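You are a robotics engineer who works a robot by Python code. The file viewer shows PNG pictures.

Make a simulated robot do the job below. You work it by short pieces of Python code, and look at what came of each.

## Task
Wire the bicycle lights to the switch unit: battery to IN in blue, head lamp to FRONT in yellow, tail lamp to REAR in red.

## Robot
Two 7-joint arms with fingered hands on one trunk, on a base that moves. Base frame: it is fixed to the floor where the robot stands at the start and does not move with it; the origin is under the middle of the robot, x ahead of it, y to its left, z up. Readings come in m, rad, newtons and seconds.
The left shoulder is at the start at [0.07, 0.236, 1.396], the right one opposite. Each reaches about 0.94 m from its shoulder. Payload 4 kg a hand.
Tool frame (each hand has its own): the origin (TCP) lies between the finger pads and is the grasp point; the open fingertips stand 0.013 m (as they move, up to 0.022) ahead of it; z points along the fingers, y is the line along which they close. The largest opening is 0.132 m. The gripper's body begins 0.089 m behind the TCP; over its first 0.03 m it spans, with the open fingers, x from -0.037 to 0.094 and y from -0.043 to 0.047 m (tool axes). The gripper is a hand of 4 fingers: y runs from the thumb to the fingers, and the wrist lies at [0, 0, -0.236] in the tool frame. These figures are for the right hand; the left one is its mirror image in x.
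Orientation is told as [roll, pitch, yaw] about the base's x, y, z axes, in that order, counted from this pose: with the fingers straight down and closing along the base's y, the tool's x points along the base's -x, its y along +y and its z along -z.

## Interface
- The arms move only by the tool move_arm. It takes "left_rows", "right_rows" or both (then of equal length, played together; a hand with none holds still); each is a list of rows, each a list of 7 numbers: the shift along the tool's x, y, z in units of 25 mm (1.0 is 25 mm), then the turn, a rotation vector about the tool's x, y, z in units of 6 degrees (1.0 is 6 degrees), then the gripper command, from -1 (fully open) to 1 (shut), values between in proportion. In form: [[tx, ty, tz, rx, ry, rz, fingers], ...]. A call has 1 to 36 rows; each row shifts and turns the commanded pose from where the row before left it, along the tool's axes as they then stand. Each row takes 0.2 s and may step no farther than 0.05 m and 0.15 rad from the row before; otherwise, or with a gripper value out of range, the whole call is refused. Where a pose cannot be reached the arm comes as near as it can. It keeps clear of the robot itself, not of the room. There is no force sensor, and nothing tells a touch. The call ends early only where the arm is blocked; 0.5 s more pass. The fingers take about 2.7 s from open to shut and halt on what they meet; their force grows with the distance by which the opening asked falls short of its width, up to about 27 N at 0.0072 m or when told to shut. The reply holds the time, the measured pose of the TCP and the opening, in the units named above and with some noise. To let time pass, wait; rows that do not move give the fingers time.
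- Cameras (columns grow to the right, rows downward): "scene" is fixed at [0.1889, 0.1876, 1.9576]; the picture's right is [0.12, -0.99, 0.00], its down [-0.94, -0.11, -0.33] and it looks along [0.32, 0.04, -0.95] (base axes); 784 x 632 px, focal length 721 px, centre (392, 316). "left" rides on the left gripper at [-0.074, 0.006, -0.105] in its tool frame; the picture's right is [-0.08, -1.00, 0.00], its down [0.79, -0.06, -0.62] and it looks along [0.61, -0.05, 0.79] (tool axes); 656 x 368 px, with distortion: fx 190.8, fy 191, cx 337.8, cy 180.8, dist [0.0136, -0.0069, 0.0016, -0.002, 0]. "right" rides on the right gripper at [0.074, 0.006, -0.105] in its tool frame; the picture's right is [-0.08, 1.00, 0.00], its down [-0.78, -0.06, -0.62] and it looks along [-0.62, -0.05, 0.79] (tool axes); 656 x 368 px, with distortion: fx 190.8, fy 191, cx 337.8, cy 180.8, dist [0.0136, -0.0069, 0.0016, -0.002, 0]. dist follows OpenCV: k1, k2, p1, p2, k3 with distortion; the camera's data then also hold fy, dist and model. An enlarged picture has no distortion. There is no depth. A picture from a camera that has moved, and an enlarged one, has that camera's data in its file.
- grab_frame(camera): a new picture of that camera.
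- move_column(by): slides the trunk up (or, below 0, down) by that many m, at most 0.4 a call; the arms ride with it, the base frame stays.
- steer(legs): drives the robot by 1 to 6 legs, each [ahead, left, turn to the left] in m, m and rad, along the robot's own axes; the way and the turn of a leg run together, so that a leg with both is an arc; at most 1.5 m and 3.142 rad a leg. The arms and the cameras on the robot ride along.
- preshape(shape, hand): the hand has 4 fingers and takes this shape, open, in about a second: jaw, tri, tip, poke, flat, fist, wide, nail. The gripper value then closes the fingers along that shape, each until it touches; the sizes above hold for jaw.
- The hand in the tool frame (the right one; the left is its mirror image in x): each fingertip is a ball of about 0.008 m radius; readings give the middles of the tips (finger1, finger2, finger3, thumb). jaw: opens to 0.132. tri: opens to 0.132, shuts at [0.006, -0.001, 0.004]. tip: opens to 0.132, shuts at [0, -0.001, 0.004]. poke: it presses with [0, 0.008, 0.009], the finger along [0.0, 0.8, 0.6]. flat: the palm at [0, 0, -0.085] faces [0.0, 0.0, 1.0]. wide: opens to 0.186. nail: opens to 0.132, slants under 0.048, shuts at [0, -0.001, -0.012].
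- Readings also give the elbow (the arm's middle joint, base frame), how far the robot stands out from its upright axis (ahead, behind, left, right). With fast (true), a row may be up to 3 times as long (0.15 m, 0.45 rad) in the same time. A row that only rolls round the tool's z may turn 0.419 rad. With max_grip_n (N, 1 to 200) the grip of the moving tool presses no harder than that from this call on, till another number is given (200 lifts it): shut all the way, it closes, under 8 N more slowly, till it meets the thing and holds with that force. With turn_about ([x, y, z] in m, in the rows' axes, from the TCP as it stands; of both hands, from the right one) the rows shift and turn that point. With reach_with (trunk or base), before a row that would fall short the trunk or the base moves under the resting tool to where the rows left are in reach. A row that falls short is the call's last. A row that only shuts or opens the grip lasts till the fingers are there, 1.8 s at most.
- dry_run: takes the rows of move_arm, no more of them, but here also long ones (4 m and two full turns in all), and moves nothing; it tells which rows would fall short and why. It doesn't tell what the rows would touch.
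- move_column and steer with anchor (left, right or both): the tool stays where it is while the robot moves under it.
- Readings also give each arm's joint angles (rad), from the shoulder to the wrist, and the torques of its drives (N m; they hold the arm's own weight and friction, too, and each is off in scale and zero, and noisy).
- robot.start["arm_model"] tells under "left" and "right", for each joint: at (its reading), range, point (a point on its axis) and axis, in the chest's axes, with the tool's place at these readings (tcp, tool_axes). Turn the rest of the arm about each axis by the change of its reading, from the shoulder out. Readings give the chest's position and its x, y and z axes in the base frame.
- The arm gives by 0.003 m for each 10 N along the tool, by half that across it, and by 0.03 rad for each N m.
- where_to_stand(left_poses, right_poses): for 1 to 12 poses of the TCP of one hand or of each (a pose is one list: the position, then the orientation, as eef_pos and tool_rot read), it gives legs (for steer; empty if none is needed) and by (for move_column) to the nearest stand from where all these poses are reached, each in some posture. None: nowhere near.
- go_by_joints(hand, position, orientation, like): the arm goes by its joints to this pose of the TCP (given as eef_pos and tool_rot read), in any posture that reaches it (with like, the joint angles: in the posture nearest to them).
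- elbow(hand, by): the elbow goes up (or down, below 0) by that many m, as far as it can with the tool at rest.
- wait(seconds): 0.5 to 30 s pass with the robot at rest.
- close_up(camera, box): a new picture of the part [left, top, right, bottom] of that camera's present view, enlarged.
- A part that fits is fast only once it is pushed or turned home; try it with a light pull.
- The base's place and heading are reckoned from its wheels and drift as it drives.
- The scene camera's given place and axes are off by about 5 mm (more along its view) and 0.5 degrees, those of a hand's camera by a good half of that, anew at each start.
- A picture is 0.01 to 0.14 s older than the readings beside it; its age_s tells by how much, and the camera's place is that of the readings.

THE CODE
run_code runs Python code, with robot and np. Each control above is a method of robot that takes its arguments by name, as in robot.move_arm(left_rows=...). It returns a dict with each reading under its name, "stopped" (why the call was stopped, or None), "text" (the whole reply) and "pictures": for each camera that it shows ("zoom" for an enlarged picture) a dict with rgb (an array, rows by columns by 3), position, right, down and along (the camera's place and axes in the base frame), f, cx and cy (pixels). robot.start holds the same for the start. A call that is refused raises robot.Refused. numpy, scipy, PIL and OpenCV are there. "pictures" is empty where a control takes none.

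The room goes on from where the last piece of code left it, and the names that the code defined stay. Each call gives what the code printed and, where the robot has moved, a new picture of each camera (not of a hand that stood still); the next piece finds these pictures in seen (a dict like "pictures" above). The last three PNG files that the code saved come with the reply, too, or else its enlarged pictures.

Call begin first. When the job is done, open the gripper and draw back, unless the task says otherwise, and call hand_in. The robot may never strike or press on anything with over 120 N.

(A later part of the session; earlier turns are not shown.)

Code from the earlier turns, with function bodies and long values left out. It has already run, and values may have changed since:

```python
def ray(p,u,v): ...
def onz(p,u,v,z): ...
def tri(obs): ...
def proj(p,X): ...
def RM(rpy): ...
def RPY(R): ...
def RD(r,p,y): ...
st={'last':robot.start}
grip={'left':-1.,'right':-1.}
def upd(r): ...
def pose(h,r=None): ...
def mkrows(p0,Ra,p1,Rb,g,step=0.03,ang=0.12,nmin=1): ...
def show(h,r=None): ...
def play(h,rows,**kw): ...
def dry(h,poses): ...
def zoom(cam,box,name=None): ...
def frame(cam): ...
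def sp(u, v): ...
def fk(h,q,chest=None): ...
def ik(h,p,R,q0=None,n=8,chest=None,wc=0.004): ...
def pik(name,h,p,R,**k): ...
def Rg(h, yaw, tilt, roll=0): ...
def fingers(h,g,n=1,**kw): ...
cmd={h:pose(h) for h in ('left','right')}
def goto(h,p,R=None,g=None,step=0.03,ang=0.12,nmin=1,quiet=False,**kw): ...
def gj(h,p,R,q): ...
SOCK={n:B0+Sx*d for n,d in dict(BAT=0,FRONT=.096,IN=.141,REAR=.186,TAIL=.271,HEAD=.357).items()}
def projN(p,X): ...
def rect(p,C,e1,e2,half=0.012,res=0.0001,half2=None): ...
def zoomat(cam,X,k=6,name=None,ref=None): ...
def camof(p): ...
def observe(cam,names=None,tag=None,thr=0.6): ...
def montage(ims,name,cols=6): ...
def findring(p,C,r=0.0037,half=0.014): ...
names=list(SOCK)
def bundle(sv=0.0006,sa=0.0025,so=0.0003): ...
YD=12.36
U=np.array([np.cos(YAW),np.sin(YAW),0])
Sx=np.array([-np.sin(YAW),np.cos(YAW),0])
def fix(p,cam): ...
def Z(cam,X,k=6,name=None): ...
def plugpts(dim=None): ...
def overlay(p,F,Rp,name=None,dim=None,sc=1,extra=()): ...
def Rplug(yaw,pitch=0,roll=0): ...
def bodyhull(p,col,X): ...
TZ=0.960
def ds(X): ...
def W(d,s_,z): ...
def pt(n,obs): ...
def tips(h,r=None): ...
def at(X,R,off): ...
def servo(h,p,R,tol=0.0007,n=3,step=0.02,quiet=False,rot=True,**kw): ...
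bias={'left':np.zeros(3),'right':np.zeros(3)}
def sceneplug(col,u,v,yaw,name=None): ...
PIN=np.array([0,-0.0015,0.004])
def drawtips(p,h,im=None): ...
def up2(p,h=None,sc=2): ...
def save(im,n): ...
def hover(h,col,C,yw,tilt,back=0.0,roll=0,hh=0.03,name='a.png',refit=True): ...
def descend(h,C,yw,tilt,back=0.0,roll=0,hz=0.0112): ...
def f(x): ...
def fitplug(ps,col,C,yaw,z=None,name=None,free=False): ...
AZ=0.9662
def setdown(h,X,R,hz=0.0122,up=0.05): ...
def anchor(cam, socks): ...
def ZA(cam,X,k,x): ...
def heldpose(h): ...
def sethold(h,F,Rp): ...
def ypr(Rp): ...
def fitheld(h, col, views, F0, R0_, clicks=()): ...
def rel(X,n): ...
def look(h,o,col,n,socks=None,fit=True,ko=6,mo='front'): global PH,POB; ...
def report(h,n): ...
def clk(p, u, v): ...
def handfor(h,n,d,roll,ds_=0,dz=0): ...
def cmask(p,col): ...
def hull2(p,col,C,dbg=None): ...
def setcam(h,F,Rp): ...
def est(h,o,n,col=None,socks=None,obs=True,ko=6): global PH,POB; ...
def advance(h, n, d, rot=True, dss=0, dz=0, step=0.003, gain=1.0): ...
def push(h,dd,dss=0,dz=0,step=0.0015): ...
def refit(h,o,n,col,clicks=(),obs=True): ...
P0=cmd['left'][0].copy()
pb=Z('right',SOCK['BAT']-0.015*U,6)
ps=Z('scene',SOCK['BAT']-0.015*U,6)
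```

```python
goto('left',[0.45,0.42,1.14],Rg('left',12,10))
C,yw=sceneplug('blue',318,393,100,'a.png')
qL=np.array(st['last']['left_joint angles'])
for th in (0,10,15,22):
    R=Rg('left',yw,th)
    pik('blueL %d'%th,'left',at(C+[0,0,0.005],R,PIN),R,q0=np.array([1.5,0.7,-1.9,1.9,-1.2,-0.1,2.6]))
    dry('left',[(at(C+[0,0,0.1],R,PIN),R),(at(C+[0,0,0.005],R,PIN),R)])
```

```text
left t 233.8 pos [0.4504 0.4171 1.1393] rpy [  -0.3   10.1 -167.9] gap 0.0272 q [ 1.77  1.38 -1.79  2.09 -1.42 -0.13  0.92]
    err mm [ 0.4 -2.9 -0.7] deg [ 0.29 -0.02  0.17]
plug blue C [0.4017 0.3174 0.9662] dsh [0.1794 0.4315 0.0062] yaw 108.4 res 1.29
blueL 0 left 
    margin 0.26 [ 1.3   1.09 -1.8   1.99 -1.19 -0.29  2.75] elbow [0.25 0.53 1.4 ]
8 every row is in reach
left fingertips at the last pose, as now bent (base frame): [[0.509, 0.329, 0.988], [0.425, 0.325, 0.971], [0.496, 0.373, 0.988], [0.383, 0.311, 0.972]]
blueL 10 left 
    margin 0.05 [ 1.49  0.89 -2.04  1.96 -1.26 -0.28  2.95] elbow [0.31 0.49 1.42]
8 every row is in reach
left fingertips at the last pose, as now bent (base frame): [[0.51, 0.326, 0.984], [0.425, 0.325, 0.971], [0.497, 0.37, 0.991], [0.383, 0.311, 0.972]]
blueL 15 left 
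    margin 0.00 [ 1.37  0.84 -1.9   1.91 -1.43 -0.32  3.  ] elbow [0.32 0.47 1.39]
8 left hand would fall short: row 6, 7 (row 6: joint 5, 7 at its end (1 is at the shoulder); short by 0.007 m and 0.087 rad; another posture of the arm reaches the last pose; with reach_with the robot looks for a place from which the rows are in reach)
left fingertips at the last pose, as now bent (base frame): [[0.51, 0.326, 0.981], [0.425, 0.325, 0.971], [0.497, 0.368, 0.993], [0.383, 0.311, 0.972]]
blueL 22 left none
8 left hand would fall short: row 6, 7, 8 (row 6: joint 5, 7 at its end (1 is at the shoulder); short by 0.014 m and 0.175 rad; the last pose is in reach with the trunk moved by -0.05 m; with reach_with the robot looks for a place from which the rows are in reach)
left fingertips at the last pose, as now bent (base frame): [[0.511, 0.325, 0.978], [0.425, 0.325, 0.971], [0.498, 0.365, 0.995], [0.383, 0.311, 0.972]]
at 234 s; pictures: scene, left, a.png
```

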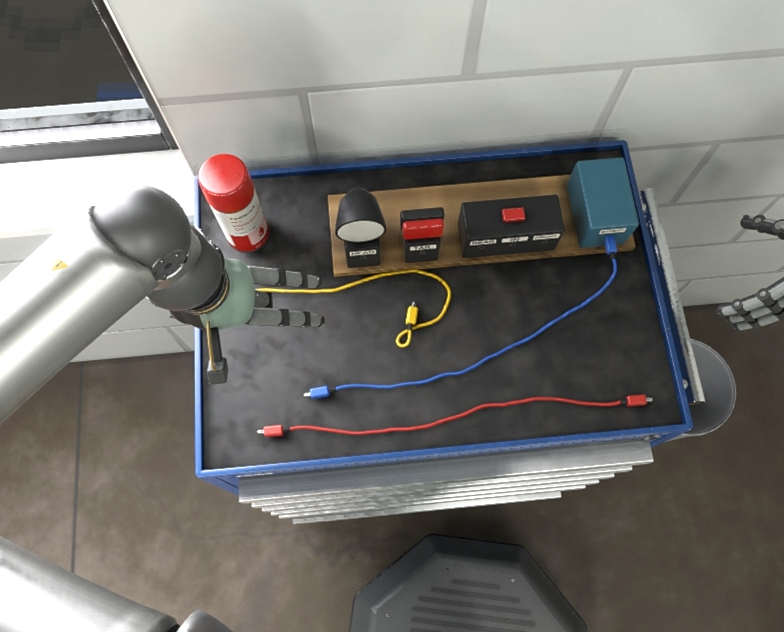

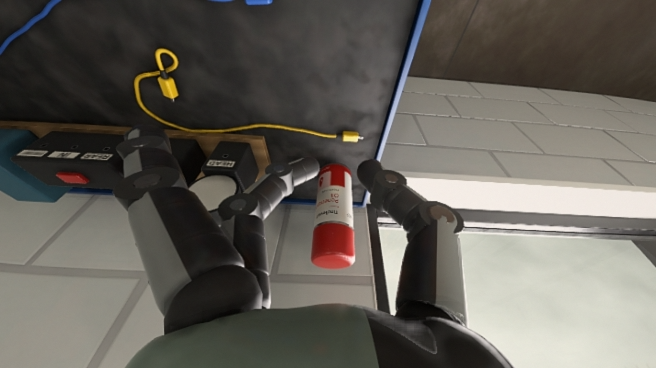

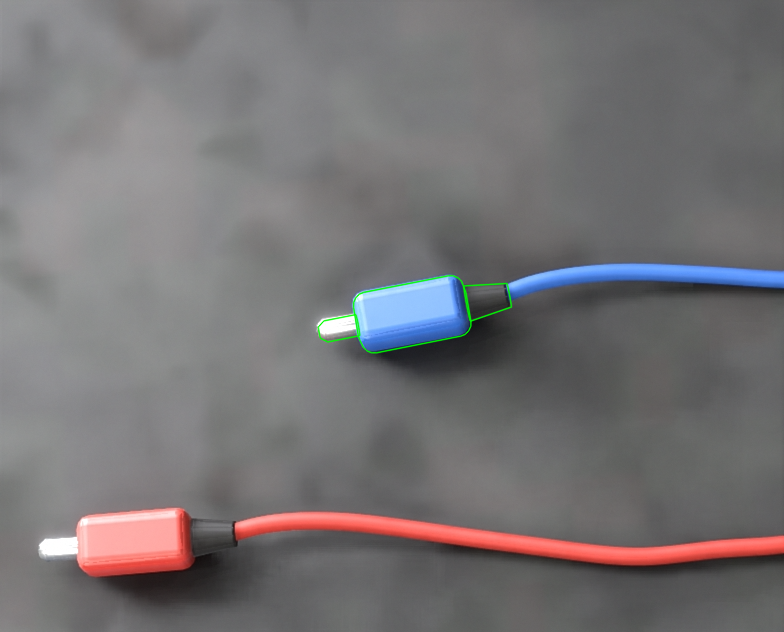

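```python
R=Rg('left',yw,0);grip['left']=0.55
goto('left',[0.42,0.35,1.10],Rg('left',60,0))
goto('left',at(C+[0,0,0.07],R,PIN),R)
C2,yw2=hover('left','blue',C,yw,0)
if np.linalg.norm(C2-C)<0.004:
    C=(C+C2)/2
    descend('left',C,yw,0,hz=0.0108)
    fingers('left',1,n=3,max_grip_n=14)
    goto('left',cmd['left'][0]+[0,0,0.025],step=0.006)
    save(up2(Z('left',pose('left')[0],4),'left',1),'b.png')
```

```text
left t 236.0 pos [0.4224 0.347  1.1004] rpy [  -0.1    0.2 -119.9] gap 0.0297 q [ 1.79  1.18 -1.97  2.11 -1.36 -0.04  1.96]
    err mm [ 2.4 -3.   0.4] deg [ 0.18 -0.04  0.08]
left t 237.9 pos [0.4066 0.3142 1.0395] rpy [  0.    0.5 -71.2] gap 0.0297 q [ 1.72  1.09 -2.06  2.14 -1.23 -0.14  2.9 ]
    err mm [ 3.5 -3.6 -0.7] deg [0.43 0.15 0.4 ]
left t 240.3 pos [0.4037 0.3178 0.9934] rpy [  0.1   0.5 -71.3] gap 0.0297 q [ 1.6   1.07 -2.08  2.07 -1.14 -0.22  2.84]
    err mm [ 0.6 -0.  -0.6] deg [0.47 0.04 0.28] cmd off [-2.2  1.7  0.5]
plug blue C [0.4018 0.3168 0.9662] dsh [0.1794 0.4309 0.0062] yaw 109.8 res 1.08
left t 243.3 pos [0.4029 0.319  0.9751] rpy [  0.1   0.5 -71.3] gap 0.0299 q [ 1.56  1.06 -2.09  2.04 -1.09 -0.24  2.82]
  pinch at [0.1793 0.4327 0.0111] want [0.1794 0.4312 0.0108] tips h [np.float64(0.0269), np.float64(0.0105), np.float64(0.0266), np.float64(0.0121)]
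left t 245.6 pos [0.403  0.319  0.9749] rpy [  0.1   0.5 -71.3] gap 0.0095 q [ 1.56  1.06 -2.09  2.04 -1.09 -0.24  2.82]
  tips [[-0.0229, 0.0827, 0.0011], [-0.0002, 0.0128, 0.0051], [0.0225, 0.0855, -0.0002], [0.0006, -0.0121, 0.0037]]
left t 247.1 pos [0.4037 0.3181 1.0005] rpy [  0.1   0.5 -71.3] gap 0.0095 q [ 1.59  1.08 -2.06  2.07 -1.15 -0.22  2.84]
    err mm [ 3.2 -2.7 -0.8] deg [0.47 0.04 0.28]
at 247 s; pictures: scene, left, a.png, b.png
```

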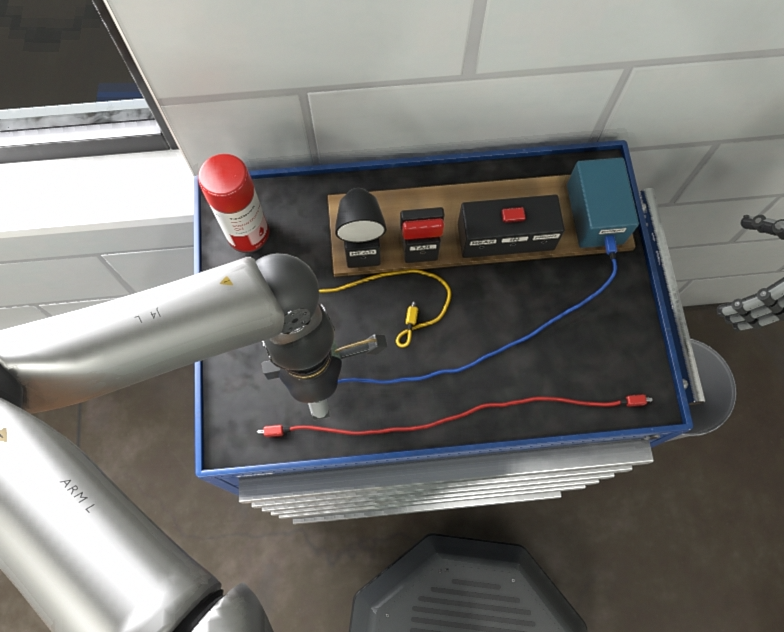

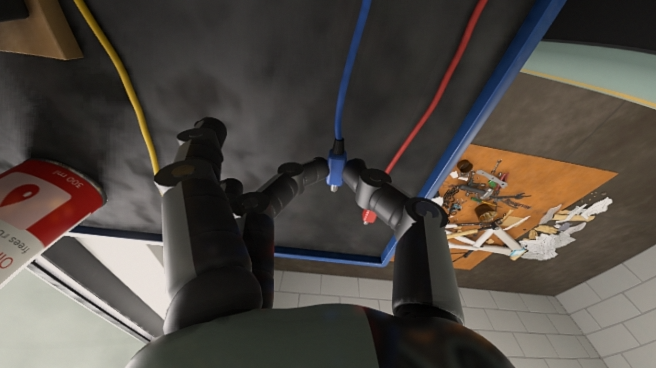

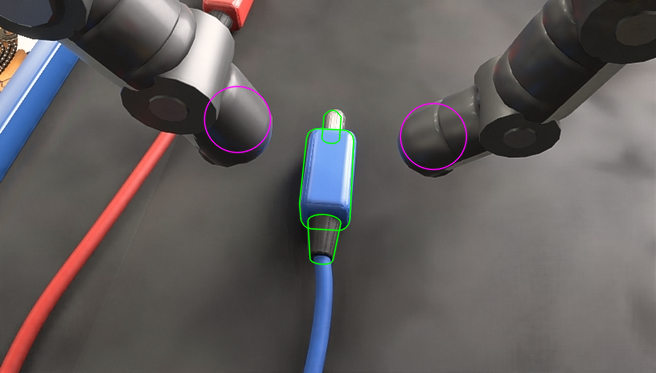

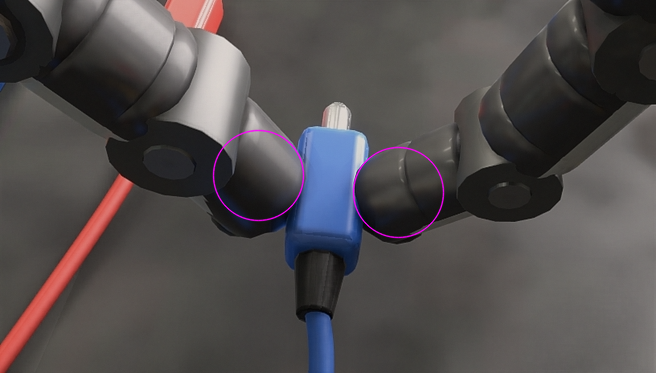

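```python
def carry(h,d,s_,hh,yaw,tilt=0,roll=0,step=0.015,quiet=True):
    R=Rg(h,yaw,tilt,roll);goto(h,at(W(d,s_,TZ+hh),R,PIN)+bias[h],R,step=step,ang=0.1,quiet=quiet)
carry('left',0.15,0.39,0.06,45)
carry('left',0.13,0.28,0.06,10)
carry('left',0.11,0.16,0.05,0)
carry('left',0.07,0.15,0.04,5,quiet=False)
save(up2(Z('left',W(0.1,0.15,0.975),1.6),None,1),'a.png')
```

```text
left t 256.3 pos [0.5711 0.0643 1.0035] rpy [  -0.1    0.3 -174.9] gap 0.0095 q [ 1.6   0.2  -2.05  1.35 -1.11  0.12  1.27]
    err mm [ 4.9 -1.8 -1.6] deg [ 0.14 -0.28  0.13]
at 256 s; pictures: scene, left, a.png
```

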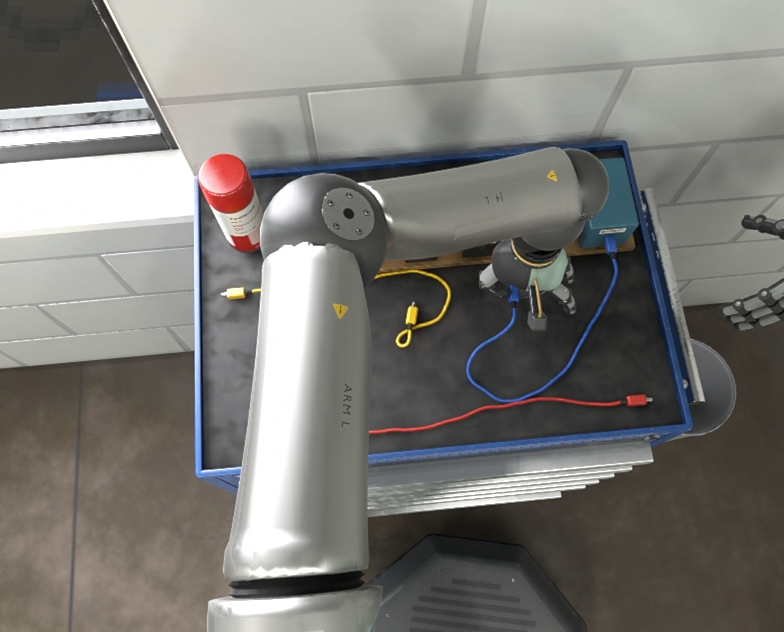

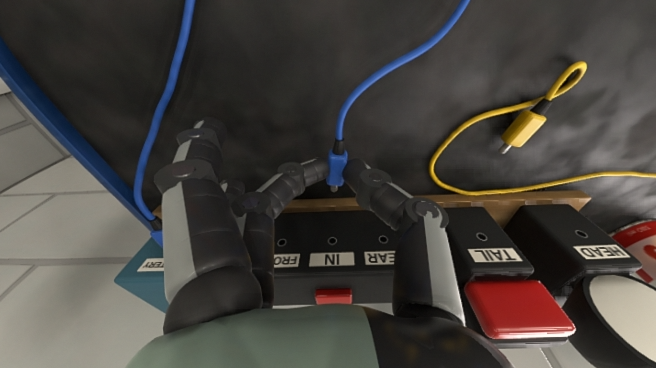

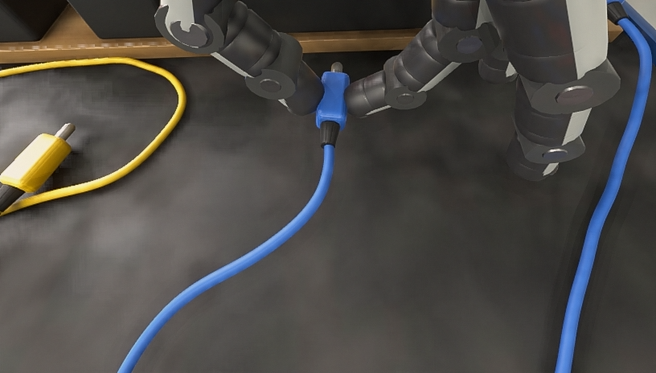

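```python
setdown('left',W(0.08,0.16,0),Rg('left',5,0),hz=0.012,up=0.03)
grip['left']=0.55
p=Z('left',W(0.08,0.16,AZ),3);C,yw=fitplug([p],'blue',W(0.08,0.16,AZ),5)
C,yw=hover('left','blue',C,yw,22,back=0.002)
```

```text
left t 258.3 pos [0.5579 0.0725 0.9762] rpy [  -0.1    0.3 -174.9] gap 0.0095 q [ 1.55  0.21 -2.08  1.37 -1.06  0.07  1.28]
    err mm [ 3.2 -1.3 -1. ] deg [ 0.14 -0.28  0.08]
left t 260.1 pos [0.558  0.0727 0.9764] rpy [  -0.1    0.4 -174.9] gap 0.0294 q [ 1.55  0.21 -2.08  1.37 -1.06  0.07  1.28]
  tips [[-0.0232, 0.1018, -0.0098], [0.0005, 0.023, 0.0048], [0.0227, 0.1023, -0.012], [0.0003, -0.0239, 0.003]]
plug blue C [0.5593 0.072  0.9662] dsh [0.078  0.1581 0.0062] yaw -17.0 res 1.00
left t 263.8 pos [0.5553 0.0726 0.9949] rpy [ -0.1  22.1 163.2] gap 0.0309 q [ 1.62  0.38 -2.17  1.78 -0.79 -0.41  1.03]
    err mm [-0.2  1.   1.2] deg [ 0.03 -0.07  0.18] cmd off [-4.3  1.6  1.9]
plug blue C [0.5591 0.0712 0.9662] dsh [0.0783 0.1573 0.0062] yaw -16.5 res 1.10
at 264 s; pictures: scene, left, a.png
```

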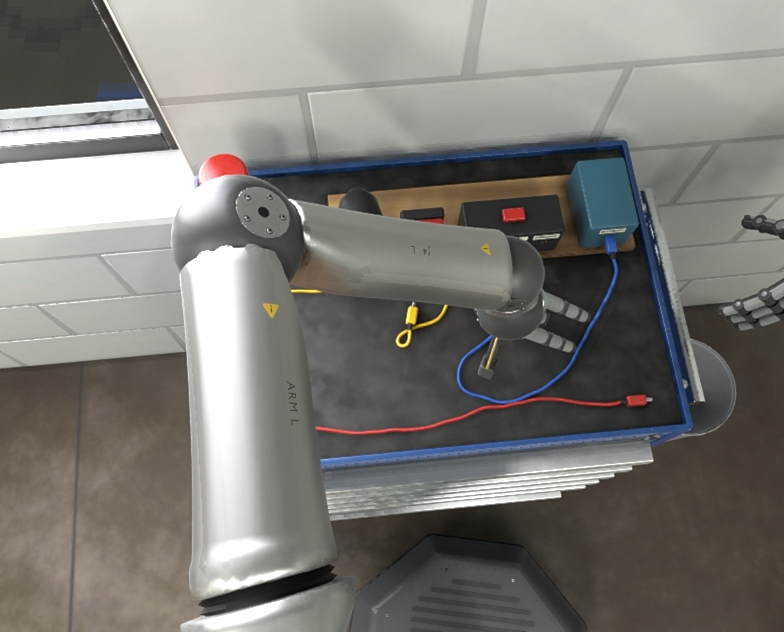

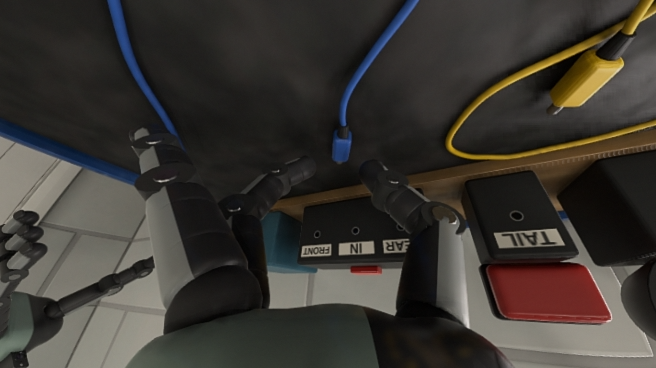

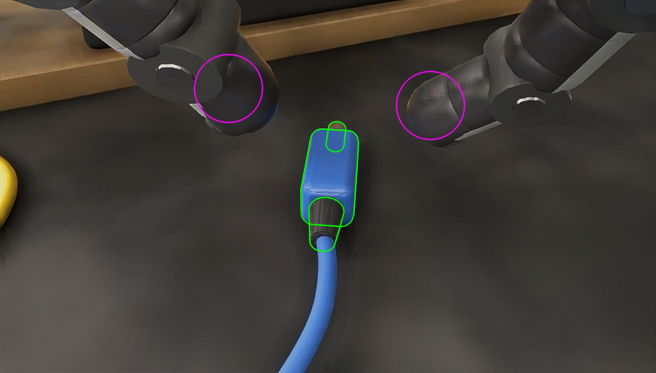

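```python
def grab(h,C,yw,tilt=22,back=0.002,hz=0.0102):
    descend(h,C,yw,tilt,back=back,hz=hz)
    fingers(h,1,n=4,max_grip_n=14)
    goto(h,cmd[h][0]+[0,0,0.025],step=0.005,quiet=True)
    fingers(h,1,n=3,max_grip_n=200)
    P_,R_=pose(h);sethold(h,P_+R_@PIN+Rplug(yw)[:,0]*(0.013+back)-[0,0,0.0045],Rplug(yw))
def lookat(h,o,n,col,ko=6):
    global PH,POB
    F,Rp=heldpose(h)
    PH=ZA(h,F-0.004*U,5,anchor(h,names));POB=ZA(o,(F+SOCK[n])/2-0.008*U,ko,anchor(o,names))
    F,Rp=fitheld(h,col,[(PH,'all')],F,Rp);setcam(h,F,Rp);report(h,n);return F,Rp
grab('left',C,yw)
p,R=handfor('left','IN',0.035,-28)
goto('left',p-0.025*U+bias['left'],R,step=0.01,ang=0.08)
servo('left',p,R,step=0.008,n=1)
print([ds(t_) for t_ in tips('left')])
goto('right',W(0.085,-0.10,1.035),Rg('right',80,42))
F,Rp=lookat('left','right','IN','blue')
```

```text
left t 266.5 pos [0.5562 0.0709 0.9757] rpy [ -0.2  21.8 163.6] gap 0.0309 q [ 1.58  0.36 -2.18  1.75 -0.77 -0.43  1.02]
  pinch at [0.0792 0.1583 0.012 ] want [0.0801 0.1583 0.0102] tips h [np.float64(0.0171), np.float64(0.0119), np.float64(0.0354), np.float64(0.0131)]
left t 268.6 pos [0.556  0.0708 0.9757] rpy [ -0.2  21.8 163.6] gap 0.0102 q [ 1.58  0.36 -2.18  1.75 -0.77 -0.43  1.02]
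  tips [[-0.0228, 0.0879, -0.001], [-0.0001, 0.0116, 0.0041], [0.0237, 0.0866, -0.0008], [0.0, -0.0146, 0.0032]]
left t 271.0 pos [0.5551 0.0702 0.9988] rpy [ -0.2  21.8 163.6] gap 0.0105 q [ 1.62  0.38 -2.15  1.79 -0.82 -0.42  1.04]
  tips [[-0.0231, 0.0777, 0.0031], [0.0, 0.0092, 0.0047], [0.0223, 0.0775, 0.0027], [0.0, -0.0146, 0.0032]]
left t 273.5 pos [0.5632 0.0572 1.0175] rpy [  29.6   19.2 -156.8] gap 0.0105 q [ 1.49  0.63 -2.05  1.9  -0.51 -0.52  1.32]
    err mm [ 3.1 -0.1 -0.5] deg [ 0.04 -0.11  0.18]
left t 275.0 pos [0.5885 0.0614 1.0178] rpy [  29.6   19.4 -156.9] gap 0.0105 q [ 1.48  0.62 -2.03  1.82 -0.51 -0.46  1.29]
    err mm [-0.1 -0.7  0.5] deg [ 0.06 -0.29  0.04] cmd off [-3.9  1.2  0.4]
[array([0.0718, 0.0673, 0.0838]), array([0.0499, 0.1313, 0.0582]), array([0.0299, 0.0757, 0.0991]), array([0.0505, 0.153 , 0.0484])]
right t 276.6 pos [ 0.6083 -0.1839  1.0325] rpy [ -0.2 -41.8  79.6] gap 0.132 q [ 1.5   0.83 -2.04  1.44 -0.47  0.5  -0.62]
    err mm [ 0.6 -2.3 -2.5] deg [-0.25 -0.08 -0.53]
  anchor left [('IN', 0.97), ('REAR', 0.9), ('TAIL', 0.97), ('HEAD', 0.96)] [ 0.2  0.6 -0.1 -0.6 -0.4  1.1]
  anchor right [('FRONT', 0.81), ('IN', 0.81), ('REAR', 0.74)] [ 0.   0.   0.   0.5  0.  -0.2]
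  fit: moved [-4.7 -0.4  0.7] ypr [ 10.2  -2.5 -30.2] res 0.36
  face d,s,z [39.8  0.2  1.2] tip [30.8 -0.1  0.8] ypr [ 10.2  -2.5 -30.2]
at 277 s; pictures: scene, right, left, a.png, b.png
```

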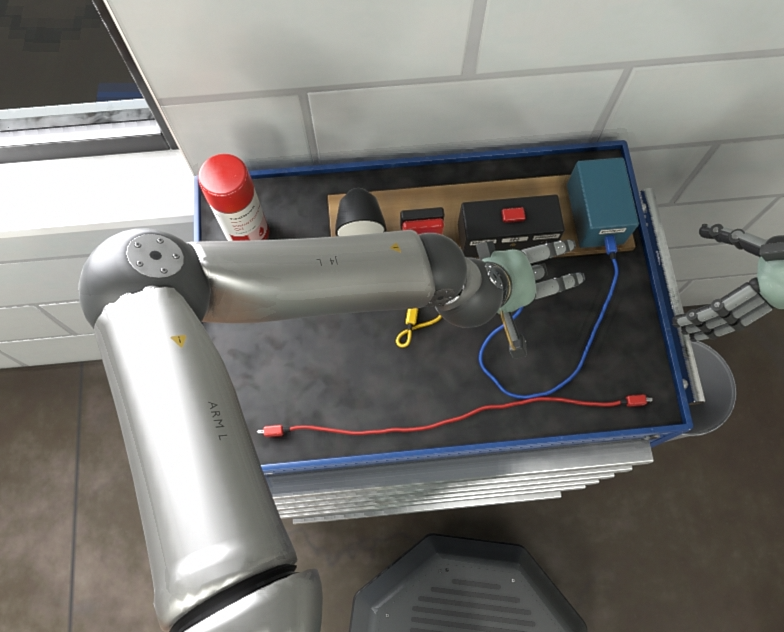

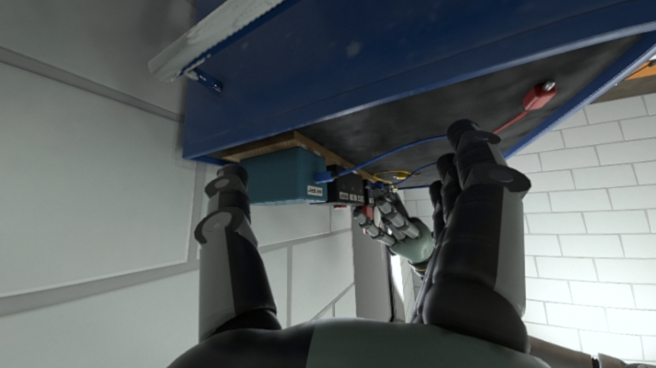

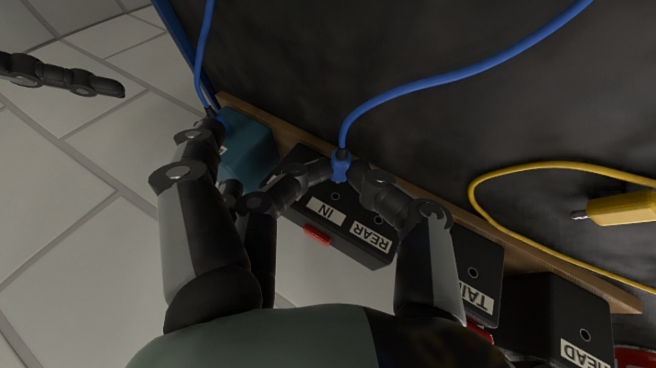

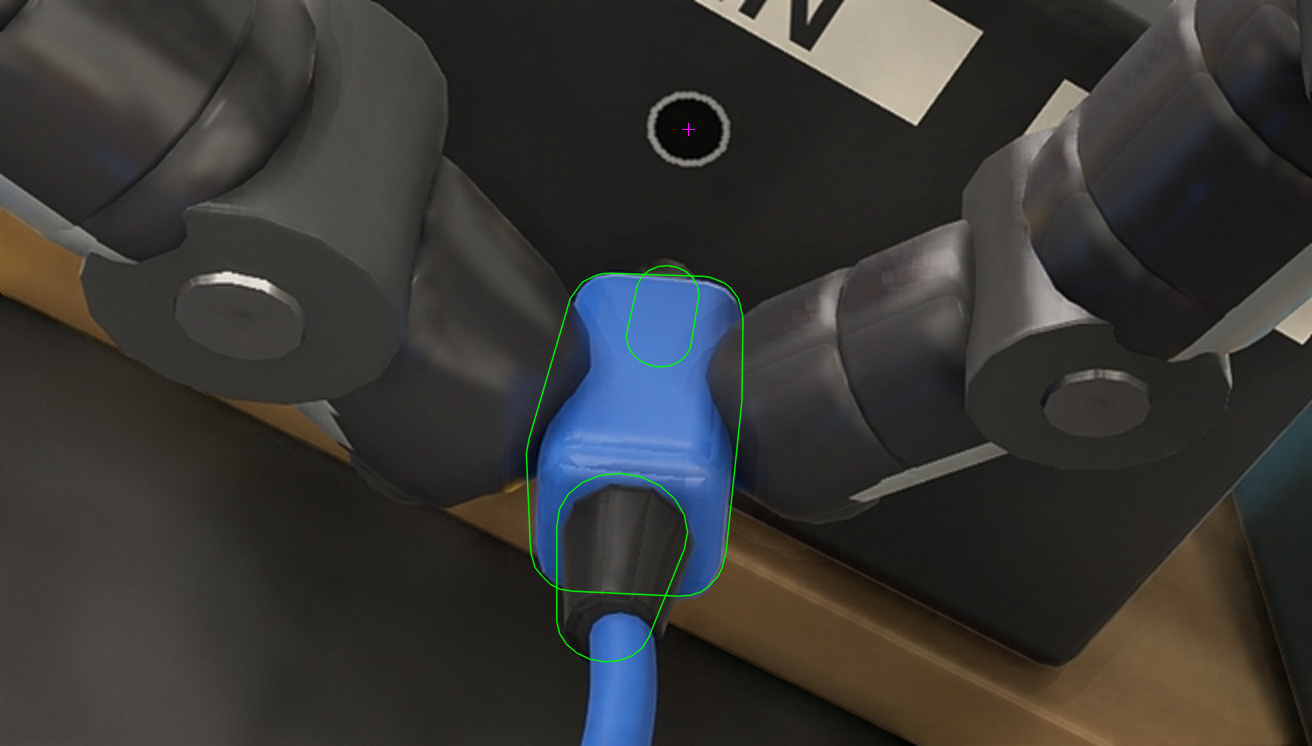

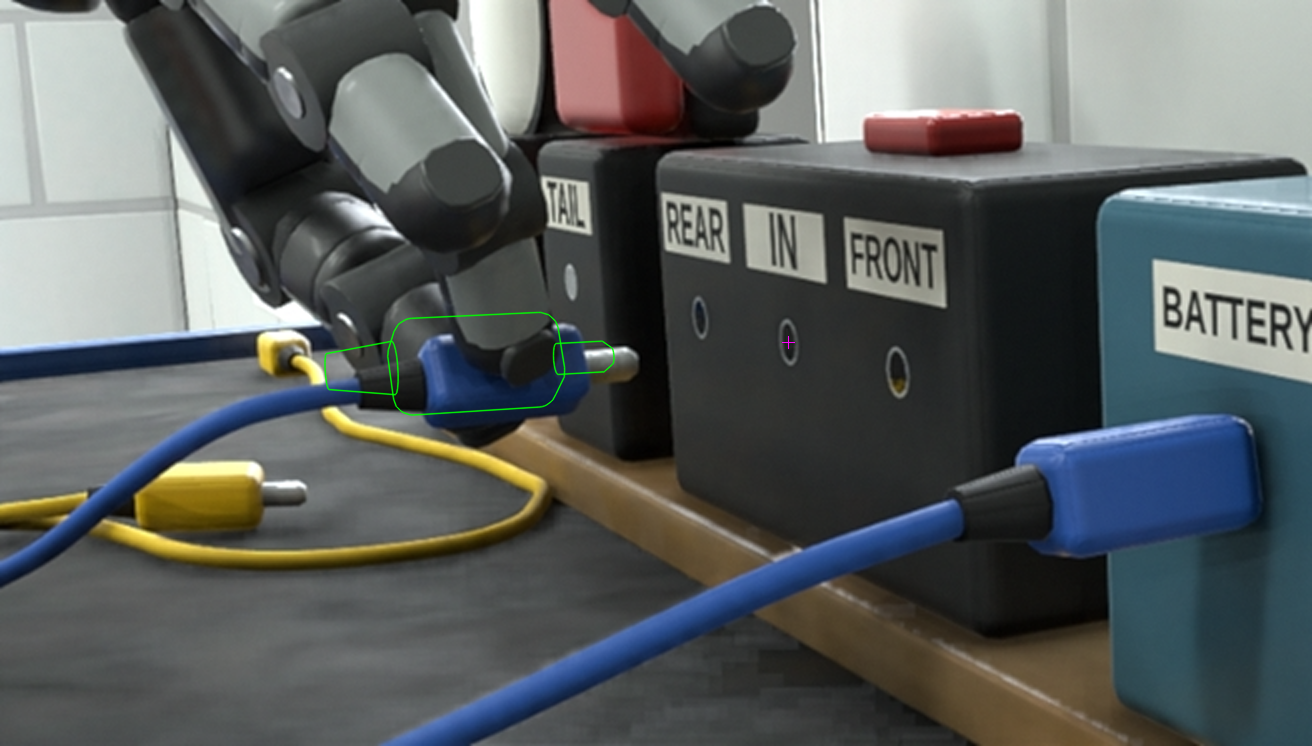

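```python
_cm=cmask
def cmask(p,col):
    m=_cm(p,col);return np.where(m>28,m,0)
def clickfit(h,n,col,tipO,endO,endH):
    F,Rp=heldpose(h);cl=[]
    if tipO: cl.append((POB,0.009,*clk(POB,*tipO)))
    if endO: cl.append((POB,-0.036,*clk(POB,*endO)))
    if endH: cl.append((PH,-0.036,*clk(PH,*endH)))
    F,Rp=fitheld(h,col,[(PH,'all')],F,Rp,clicks=cl);F,Rp=fitheld(h,col,[(PH,'all')],F,Rp,clicks=cl)
    setcam(h,F,Rp);report(h,n);return F,Rp
F,Rp=clickfit('left','IN','blue',(636,362),(361,388),(620,622))
advance('left','IN',0.021)
est('left','right','IN',obs=False)
advance('left','IN',0.013,rot=False)
F,Rp=est('left','right','IN')
```

```text
fit: moved [ 4.   0.4 -2. ] ypr [ 12.9  -1.3 -25.5] res 0.49
  fit: moved [ 0.  0. -0.] ypr [ 12.9  -1.3 -25.1] res 0.43
  face d,s,z [35.8 -0.2 -0.9] tip [26.8 -0.1 -1.1] ypr [ 12.9  -1.3 -25.1]
left t 278.0 pos [0.603  0.0647 1.0179] rpy [  29.7   20.6 -157.4] gap 0.0105 q [ 1.49  0.61 -2.05  1.78 -0.47 -0.44  1.26]
  anchor left [('IN', 0.96), ('TAIL', 0.96), ('HEAD', 0.95)] [-0.9  0.1 -0.1 -0.1  1.5  1.7]
  face d,s,z [21.2 -0.3 -0.3] tip [12.2 -0.3 -0.3] ypr [ 12.4  -0.1 -25.1]
left t 278.9 pos [0.6104 0.0686 1.0178] rpy [  29.7   20.6 -157.4] gap 0.0105 q [ 1.49  0.61 -2.05  1.76 -0.47 -0.42  1.25]
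  anchor left [('FRONT', 0.82), ('TAIL', 0.96), ('HEAD', 0.95)] [-0.4  0.1 -0.4 -1.1  1.3  1.5]
  anchor right [('FRONT', 0.83), ('IN', 0.79)] [ 0.  -0.   0.   0.6  0.  -0. ]
  face d,s,z [13.4  0.4  0.1] tip [4.4 0.4 0.1] ypr [ 12.3  -0.  -25.1]
at 279 s; pictures: scene, left, a.png, b.png
```

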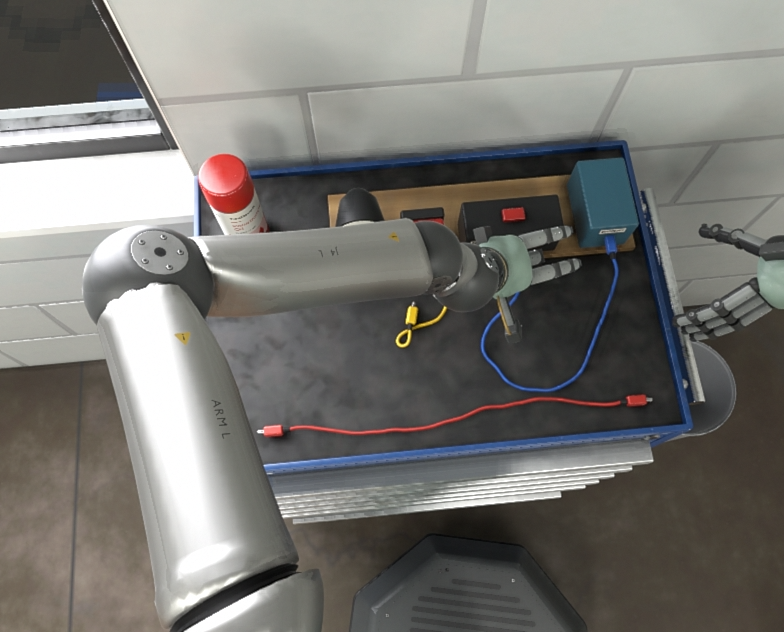

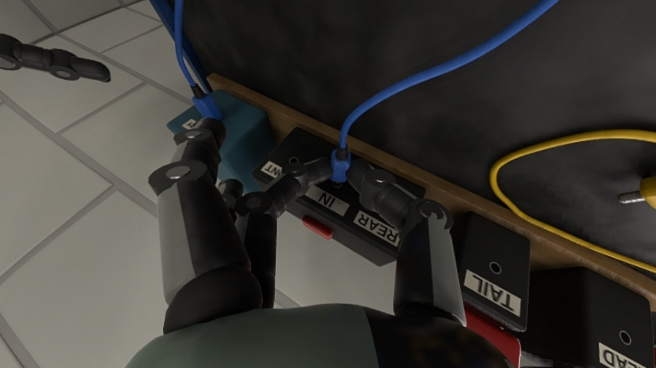

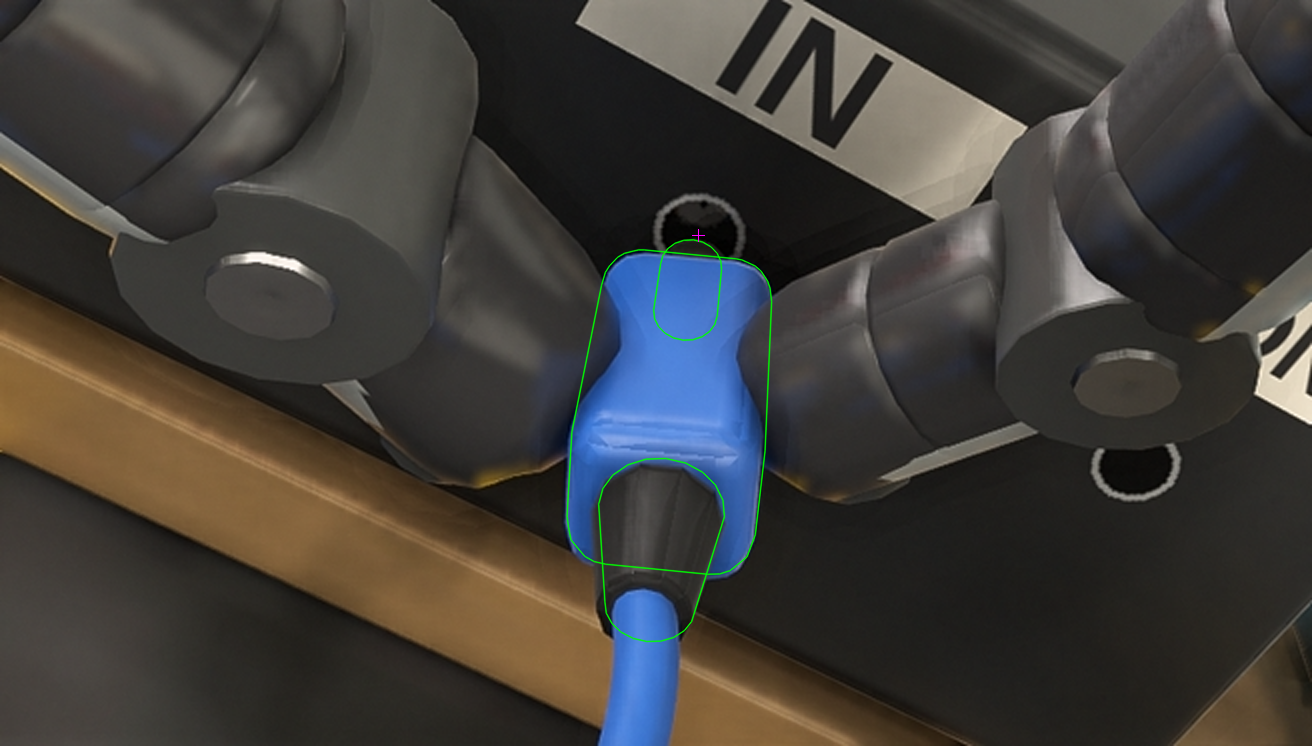

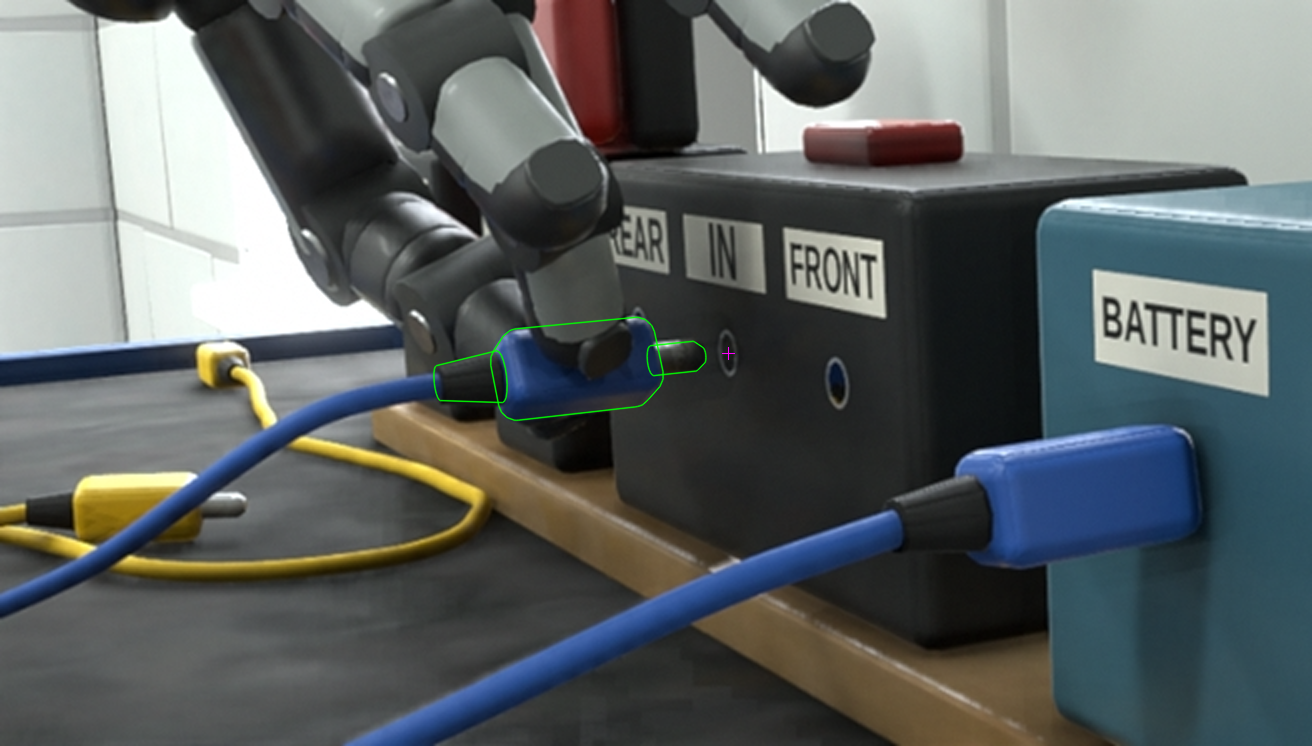

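```python
def lag(h):
    e=pose(h)[0]-cmd[h][0];print('  lag u,s,z',(np.array([e@U,e@Sx,e[2]])*1000).round(1),'tq',st['last'][h+'_joint torques'])
lag('left')
push('left',0.0075,-0.0003,0)
est('left','right','IN',obs=False)
push('left',0.005)
F,Rp=est('left','right','IN')
```

```text
lag u,s,z [ 3.5 -1.  -0.7] tq [19.97, 0.33, 9.1, 1.39, 1.13, -0.23, 0.0]
left t 280.6 pos [0.6159 0.0696 1.0176] rpy [  29.7   20.5 -157.3] gap 0.0105 q [ 1.49  0.6  -2.04  1.74 -0.48 -0.4   1.24]
  lag u,s,z [ 1.5 -0.9 -0.9] tq [21.04, -0.38, 9.95, 0.04, 1.32, -0.73, -0.02] tips [[0.0, 0.0092, 0.0047], [0.0, -0.0146, 0.0032]]
  anchor left [('FRONT', 0.96), ('TAIL', 0.96)] [-0.3  0.1 -0.6 -0.4  1.7  0.8]
  face d,s,z [6.8 0.3 0.4] tip [-2.2  0.3  0.4] ypr [ 12.3  -0.1 -25.1]
left t 281.7 pos [0.6191 0.0703 1.0183] rpy [  29.8   20.4 -157.5] gap 0.0107 q [ 1.49  0.6  -2.04  1.72 -0.48 -0.38  1.24]
  lag u,s,z [-0.2 -0.9 -0.2] tq [21.71, 0.46, 10.88, -2.39, 1.66, -1.53, 0.02] tips [[-0.0004, 0.0097, 0.0035], [0.0009, -0.0132, 0.002]]
  anchor left [('FRONT', 0.96), ('TAIL', 0.96)] [-0.6  0.1  0.1 -1.1  0.4  1.8]
  anchor right [('FRONT', 0.76)] [-0.2  0.   0.   0.2  0.2  1.5]
  face d,s,z [ 4.3  0.2 -0.1] tip [-4.7  0.2 -0.2] ypr [ 12.2  -0.3 -25.1]
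at 282 s; pictures: scene, left, a.png, b.png
```

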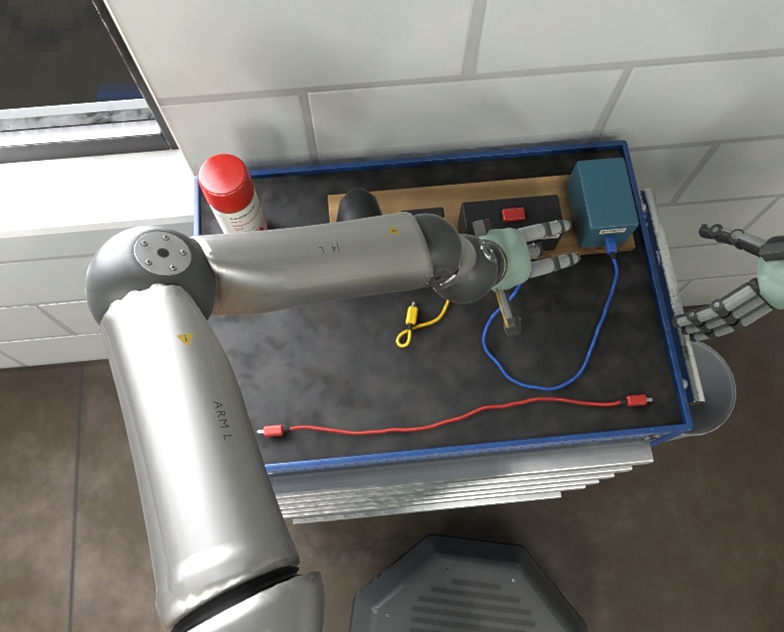

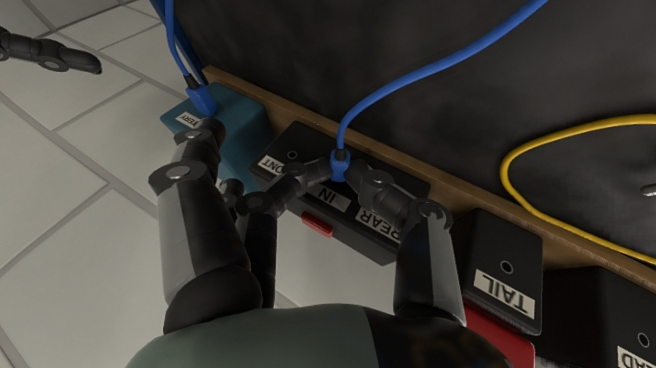

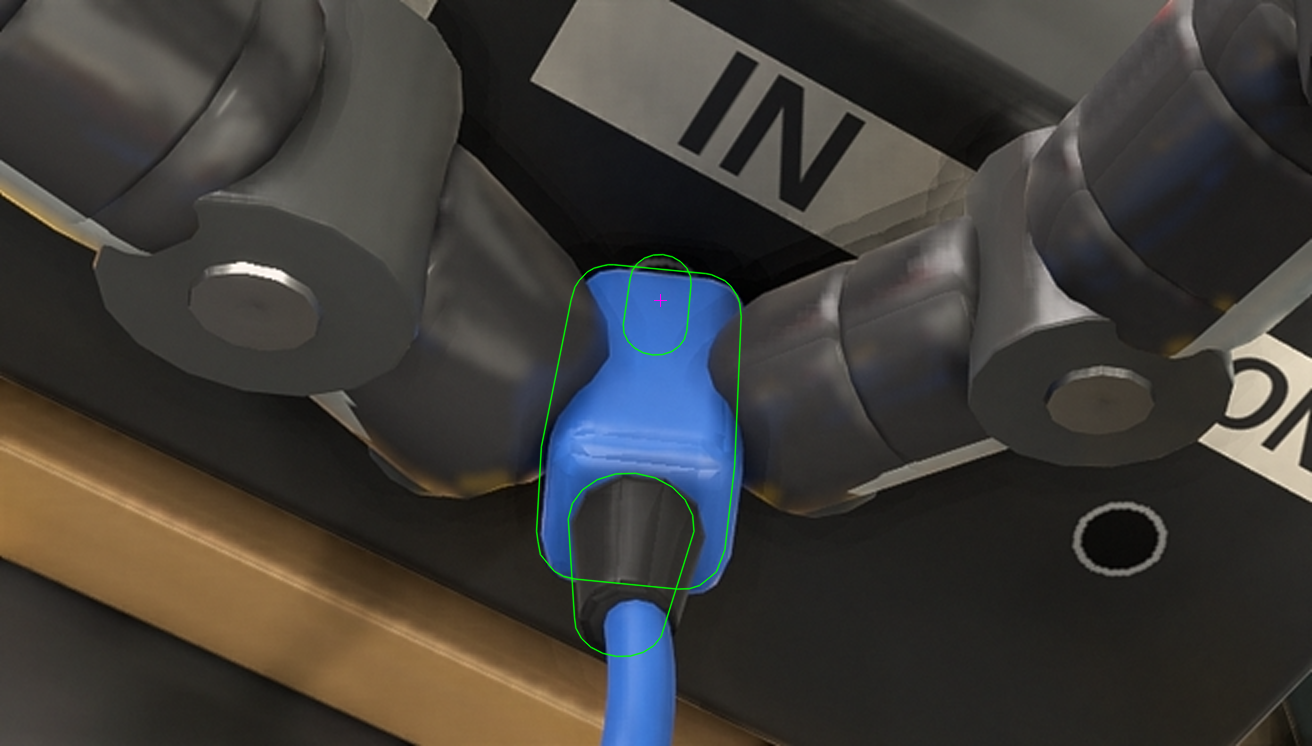

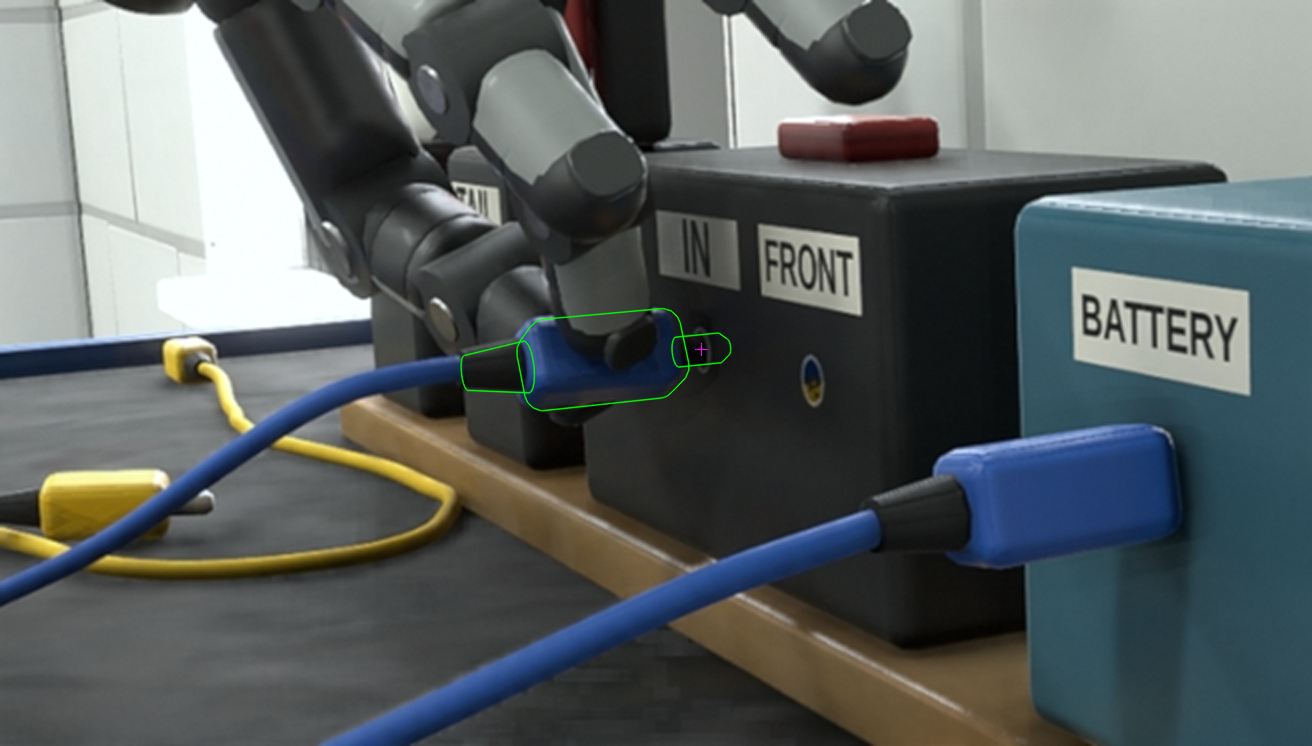

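```python
push('left',0.003)
push('left',0.003)
F,Rp=est('left','right','IN')
```

```text
left t 282.4 pos [0.6202 0.0702 1.0174] rpy [  29.7   20.3 -157.7] gap 0.0107 q [ 1.49  0.6  -2.04  1.71 -0.48 -0.38  1.24]
  lag u,s,z [-2.1 -1.2 -1.1] tq [23.16, 1.62, 11.63, -4.4, 2.01, -2.02, 0.02] tips [[-0.0004, 0.0097, 0.0035], [0.0009, -0.0132, 0.002]]
left t 283.3 pos [0.6245 0.0706 1.0175] rpy [  29.7   20.2 -157.6] gap 0.0107 q [ 1.49  0.6  -2.03  1.7  -0.48 -0.37  1.23]
  lag u,s,z [-0.8 -1.8 -1. ] tq [23.39, 1.69, 10.93, -3.03, 2.08, -1.93, 0.01] tips [[-0.0004, 0.0097, 0.0035], [0.0009, -0.0132, 0.002]]
  anchor left [('FRONT', 0.96), ('TAIL', 0.96)] [-0.5  0.2  0.5 -0.2 -0.7  1.9]
  anchor right [('FRONT', 0.75)] [-0.2  0.1  0.1  0.5  0.1  1.5]
  face d,s,z [-0.9 -0.  -0.3] tip [-9.9 -0.  -0.4] ypr [ 12.2  -0.3 -25. ]
at 283 s; pictures: scene, left, a.png, b.png
```

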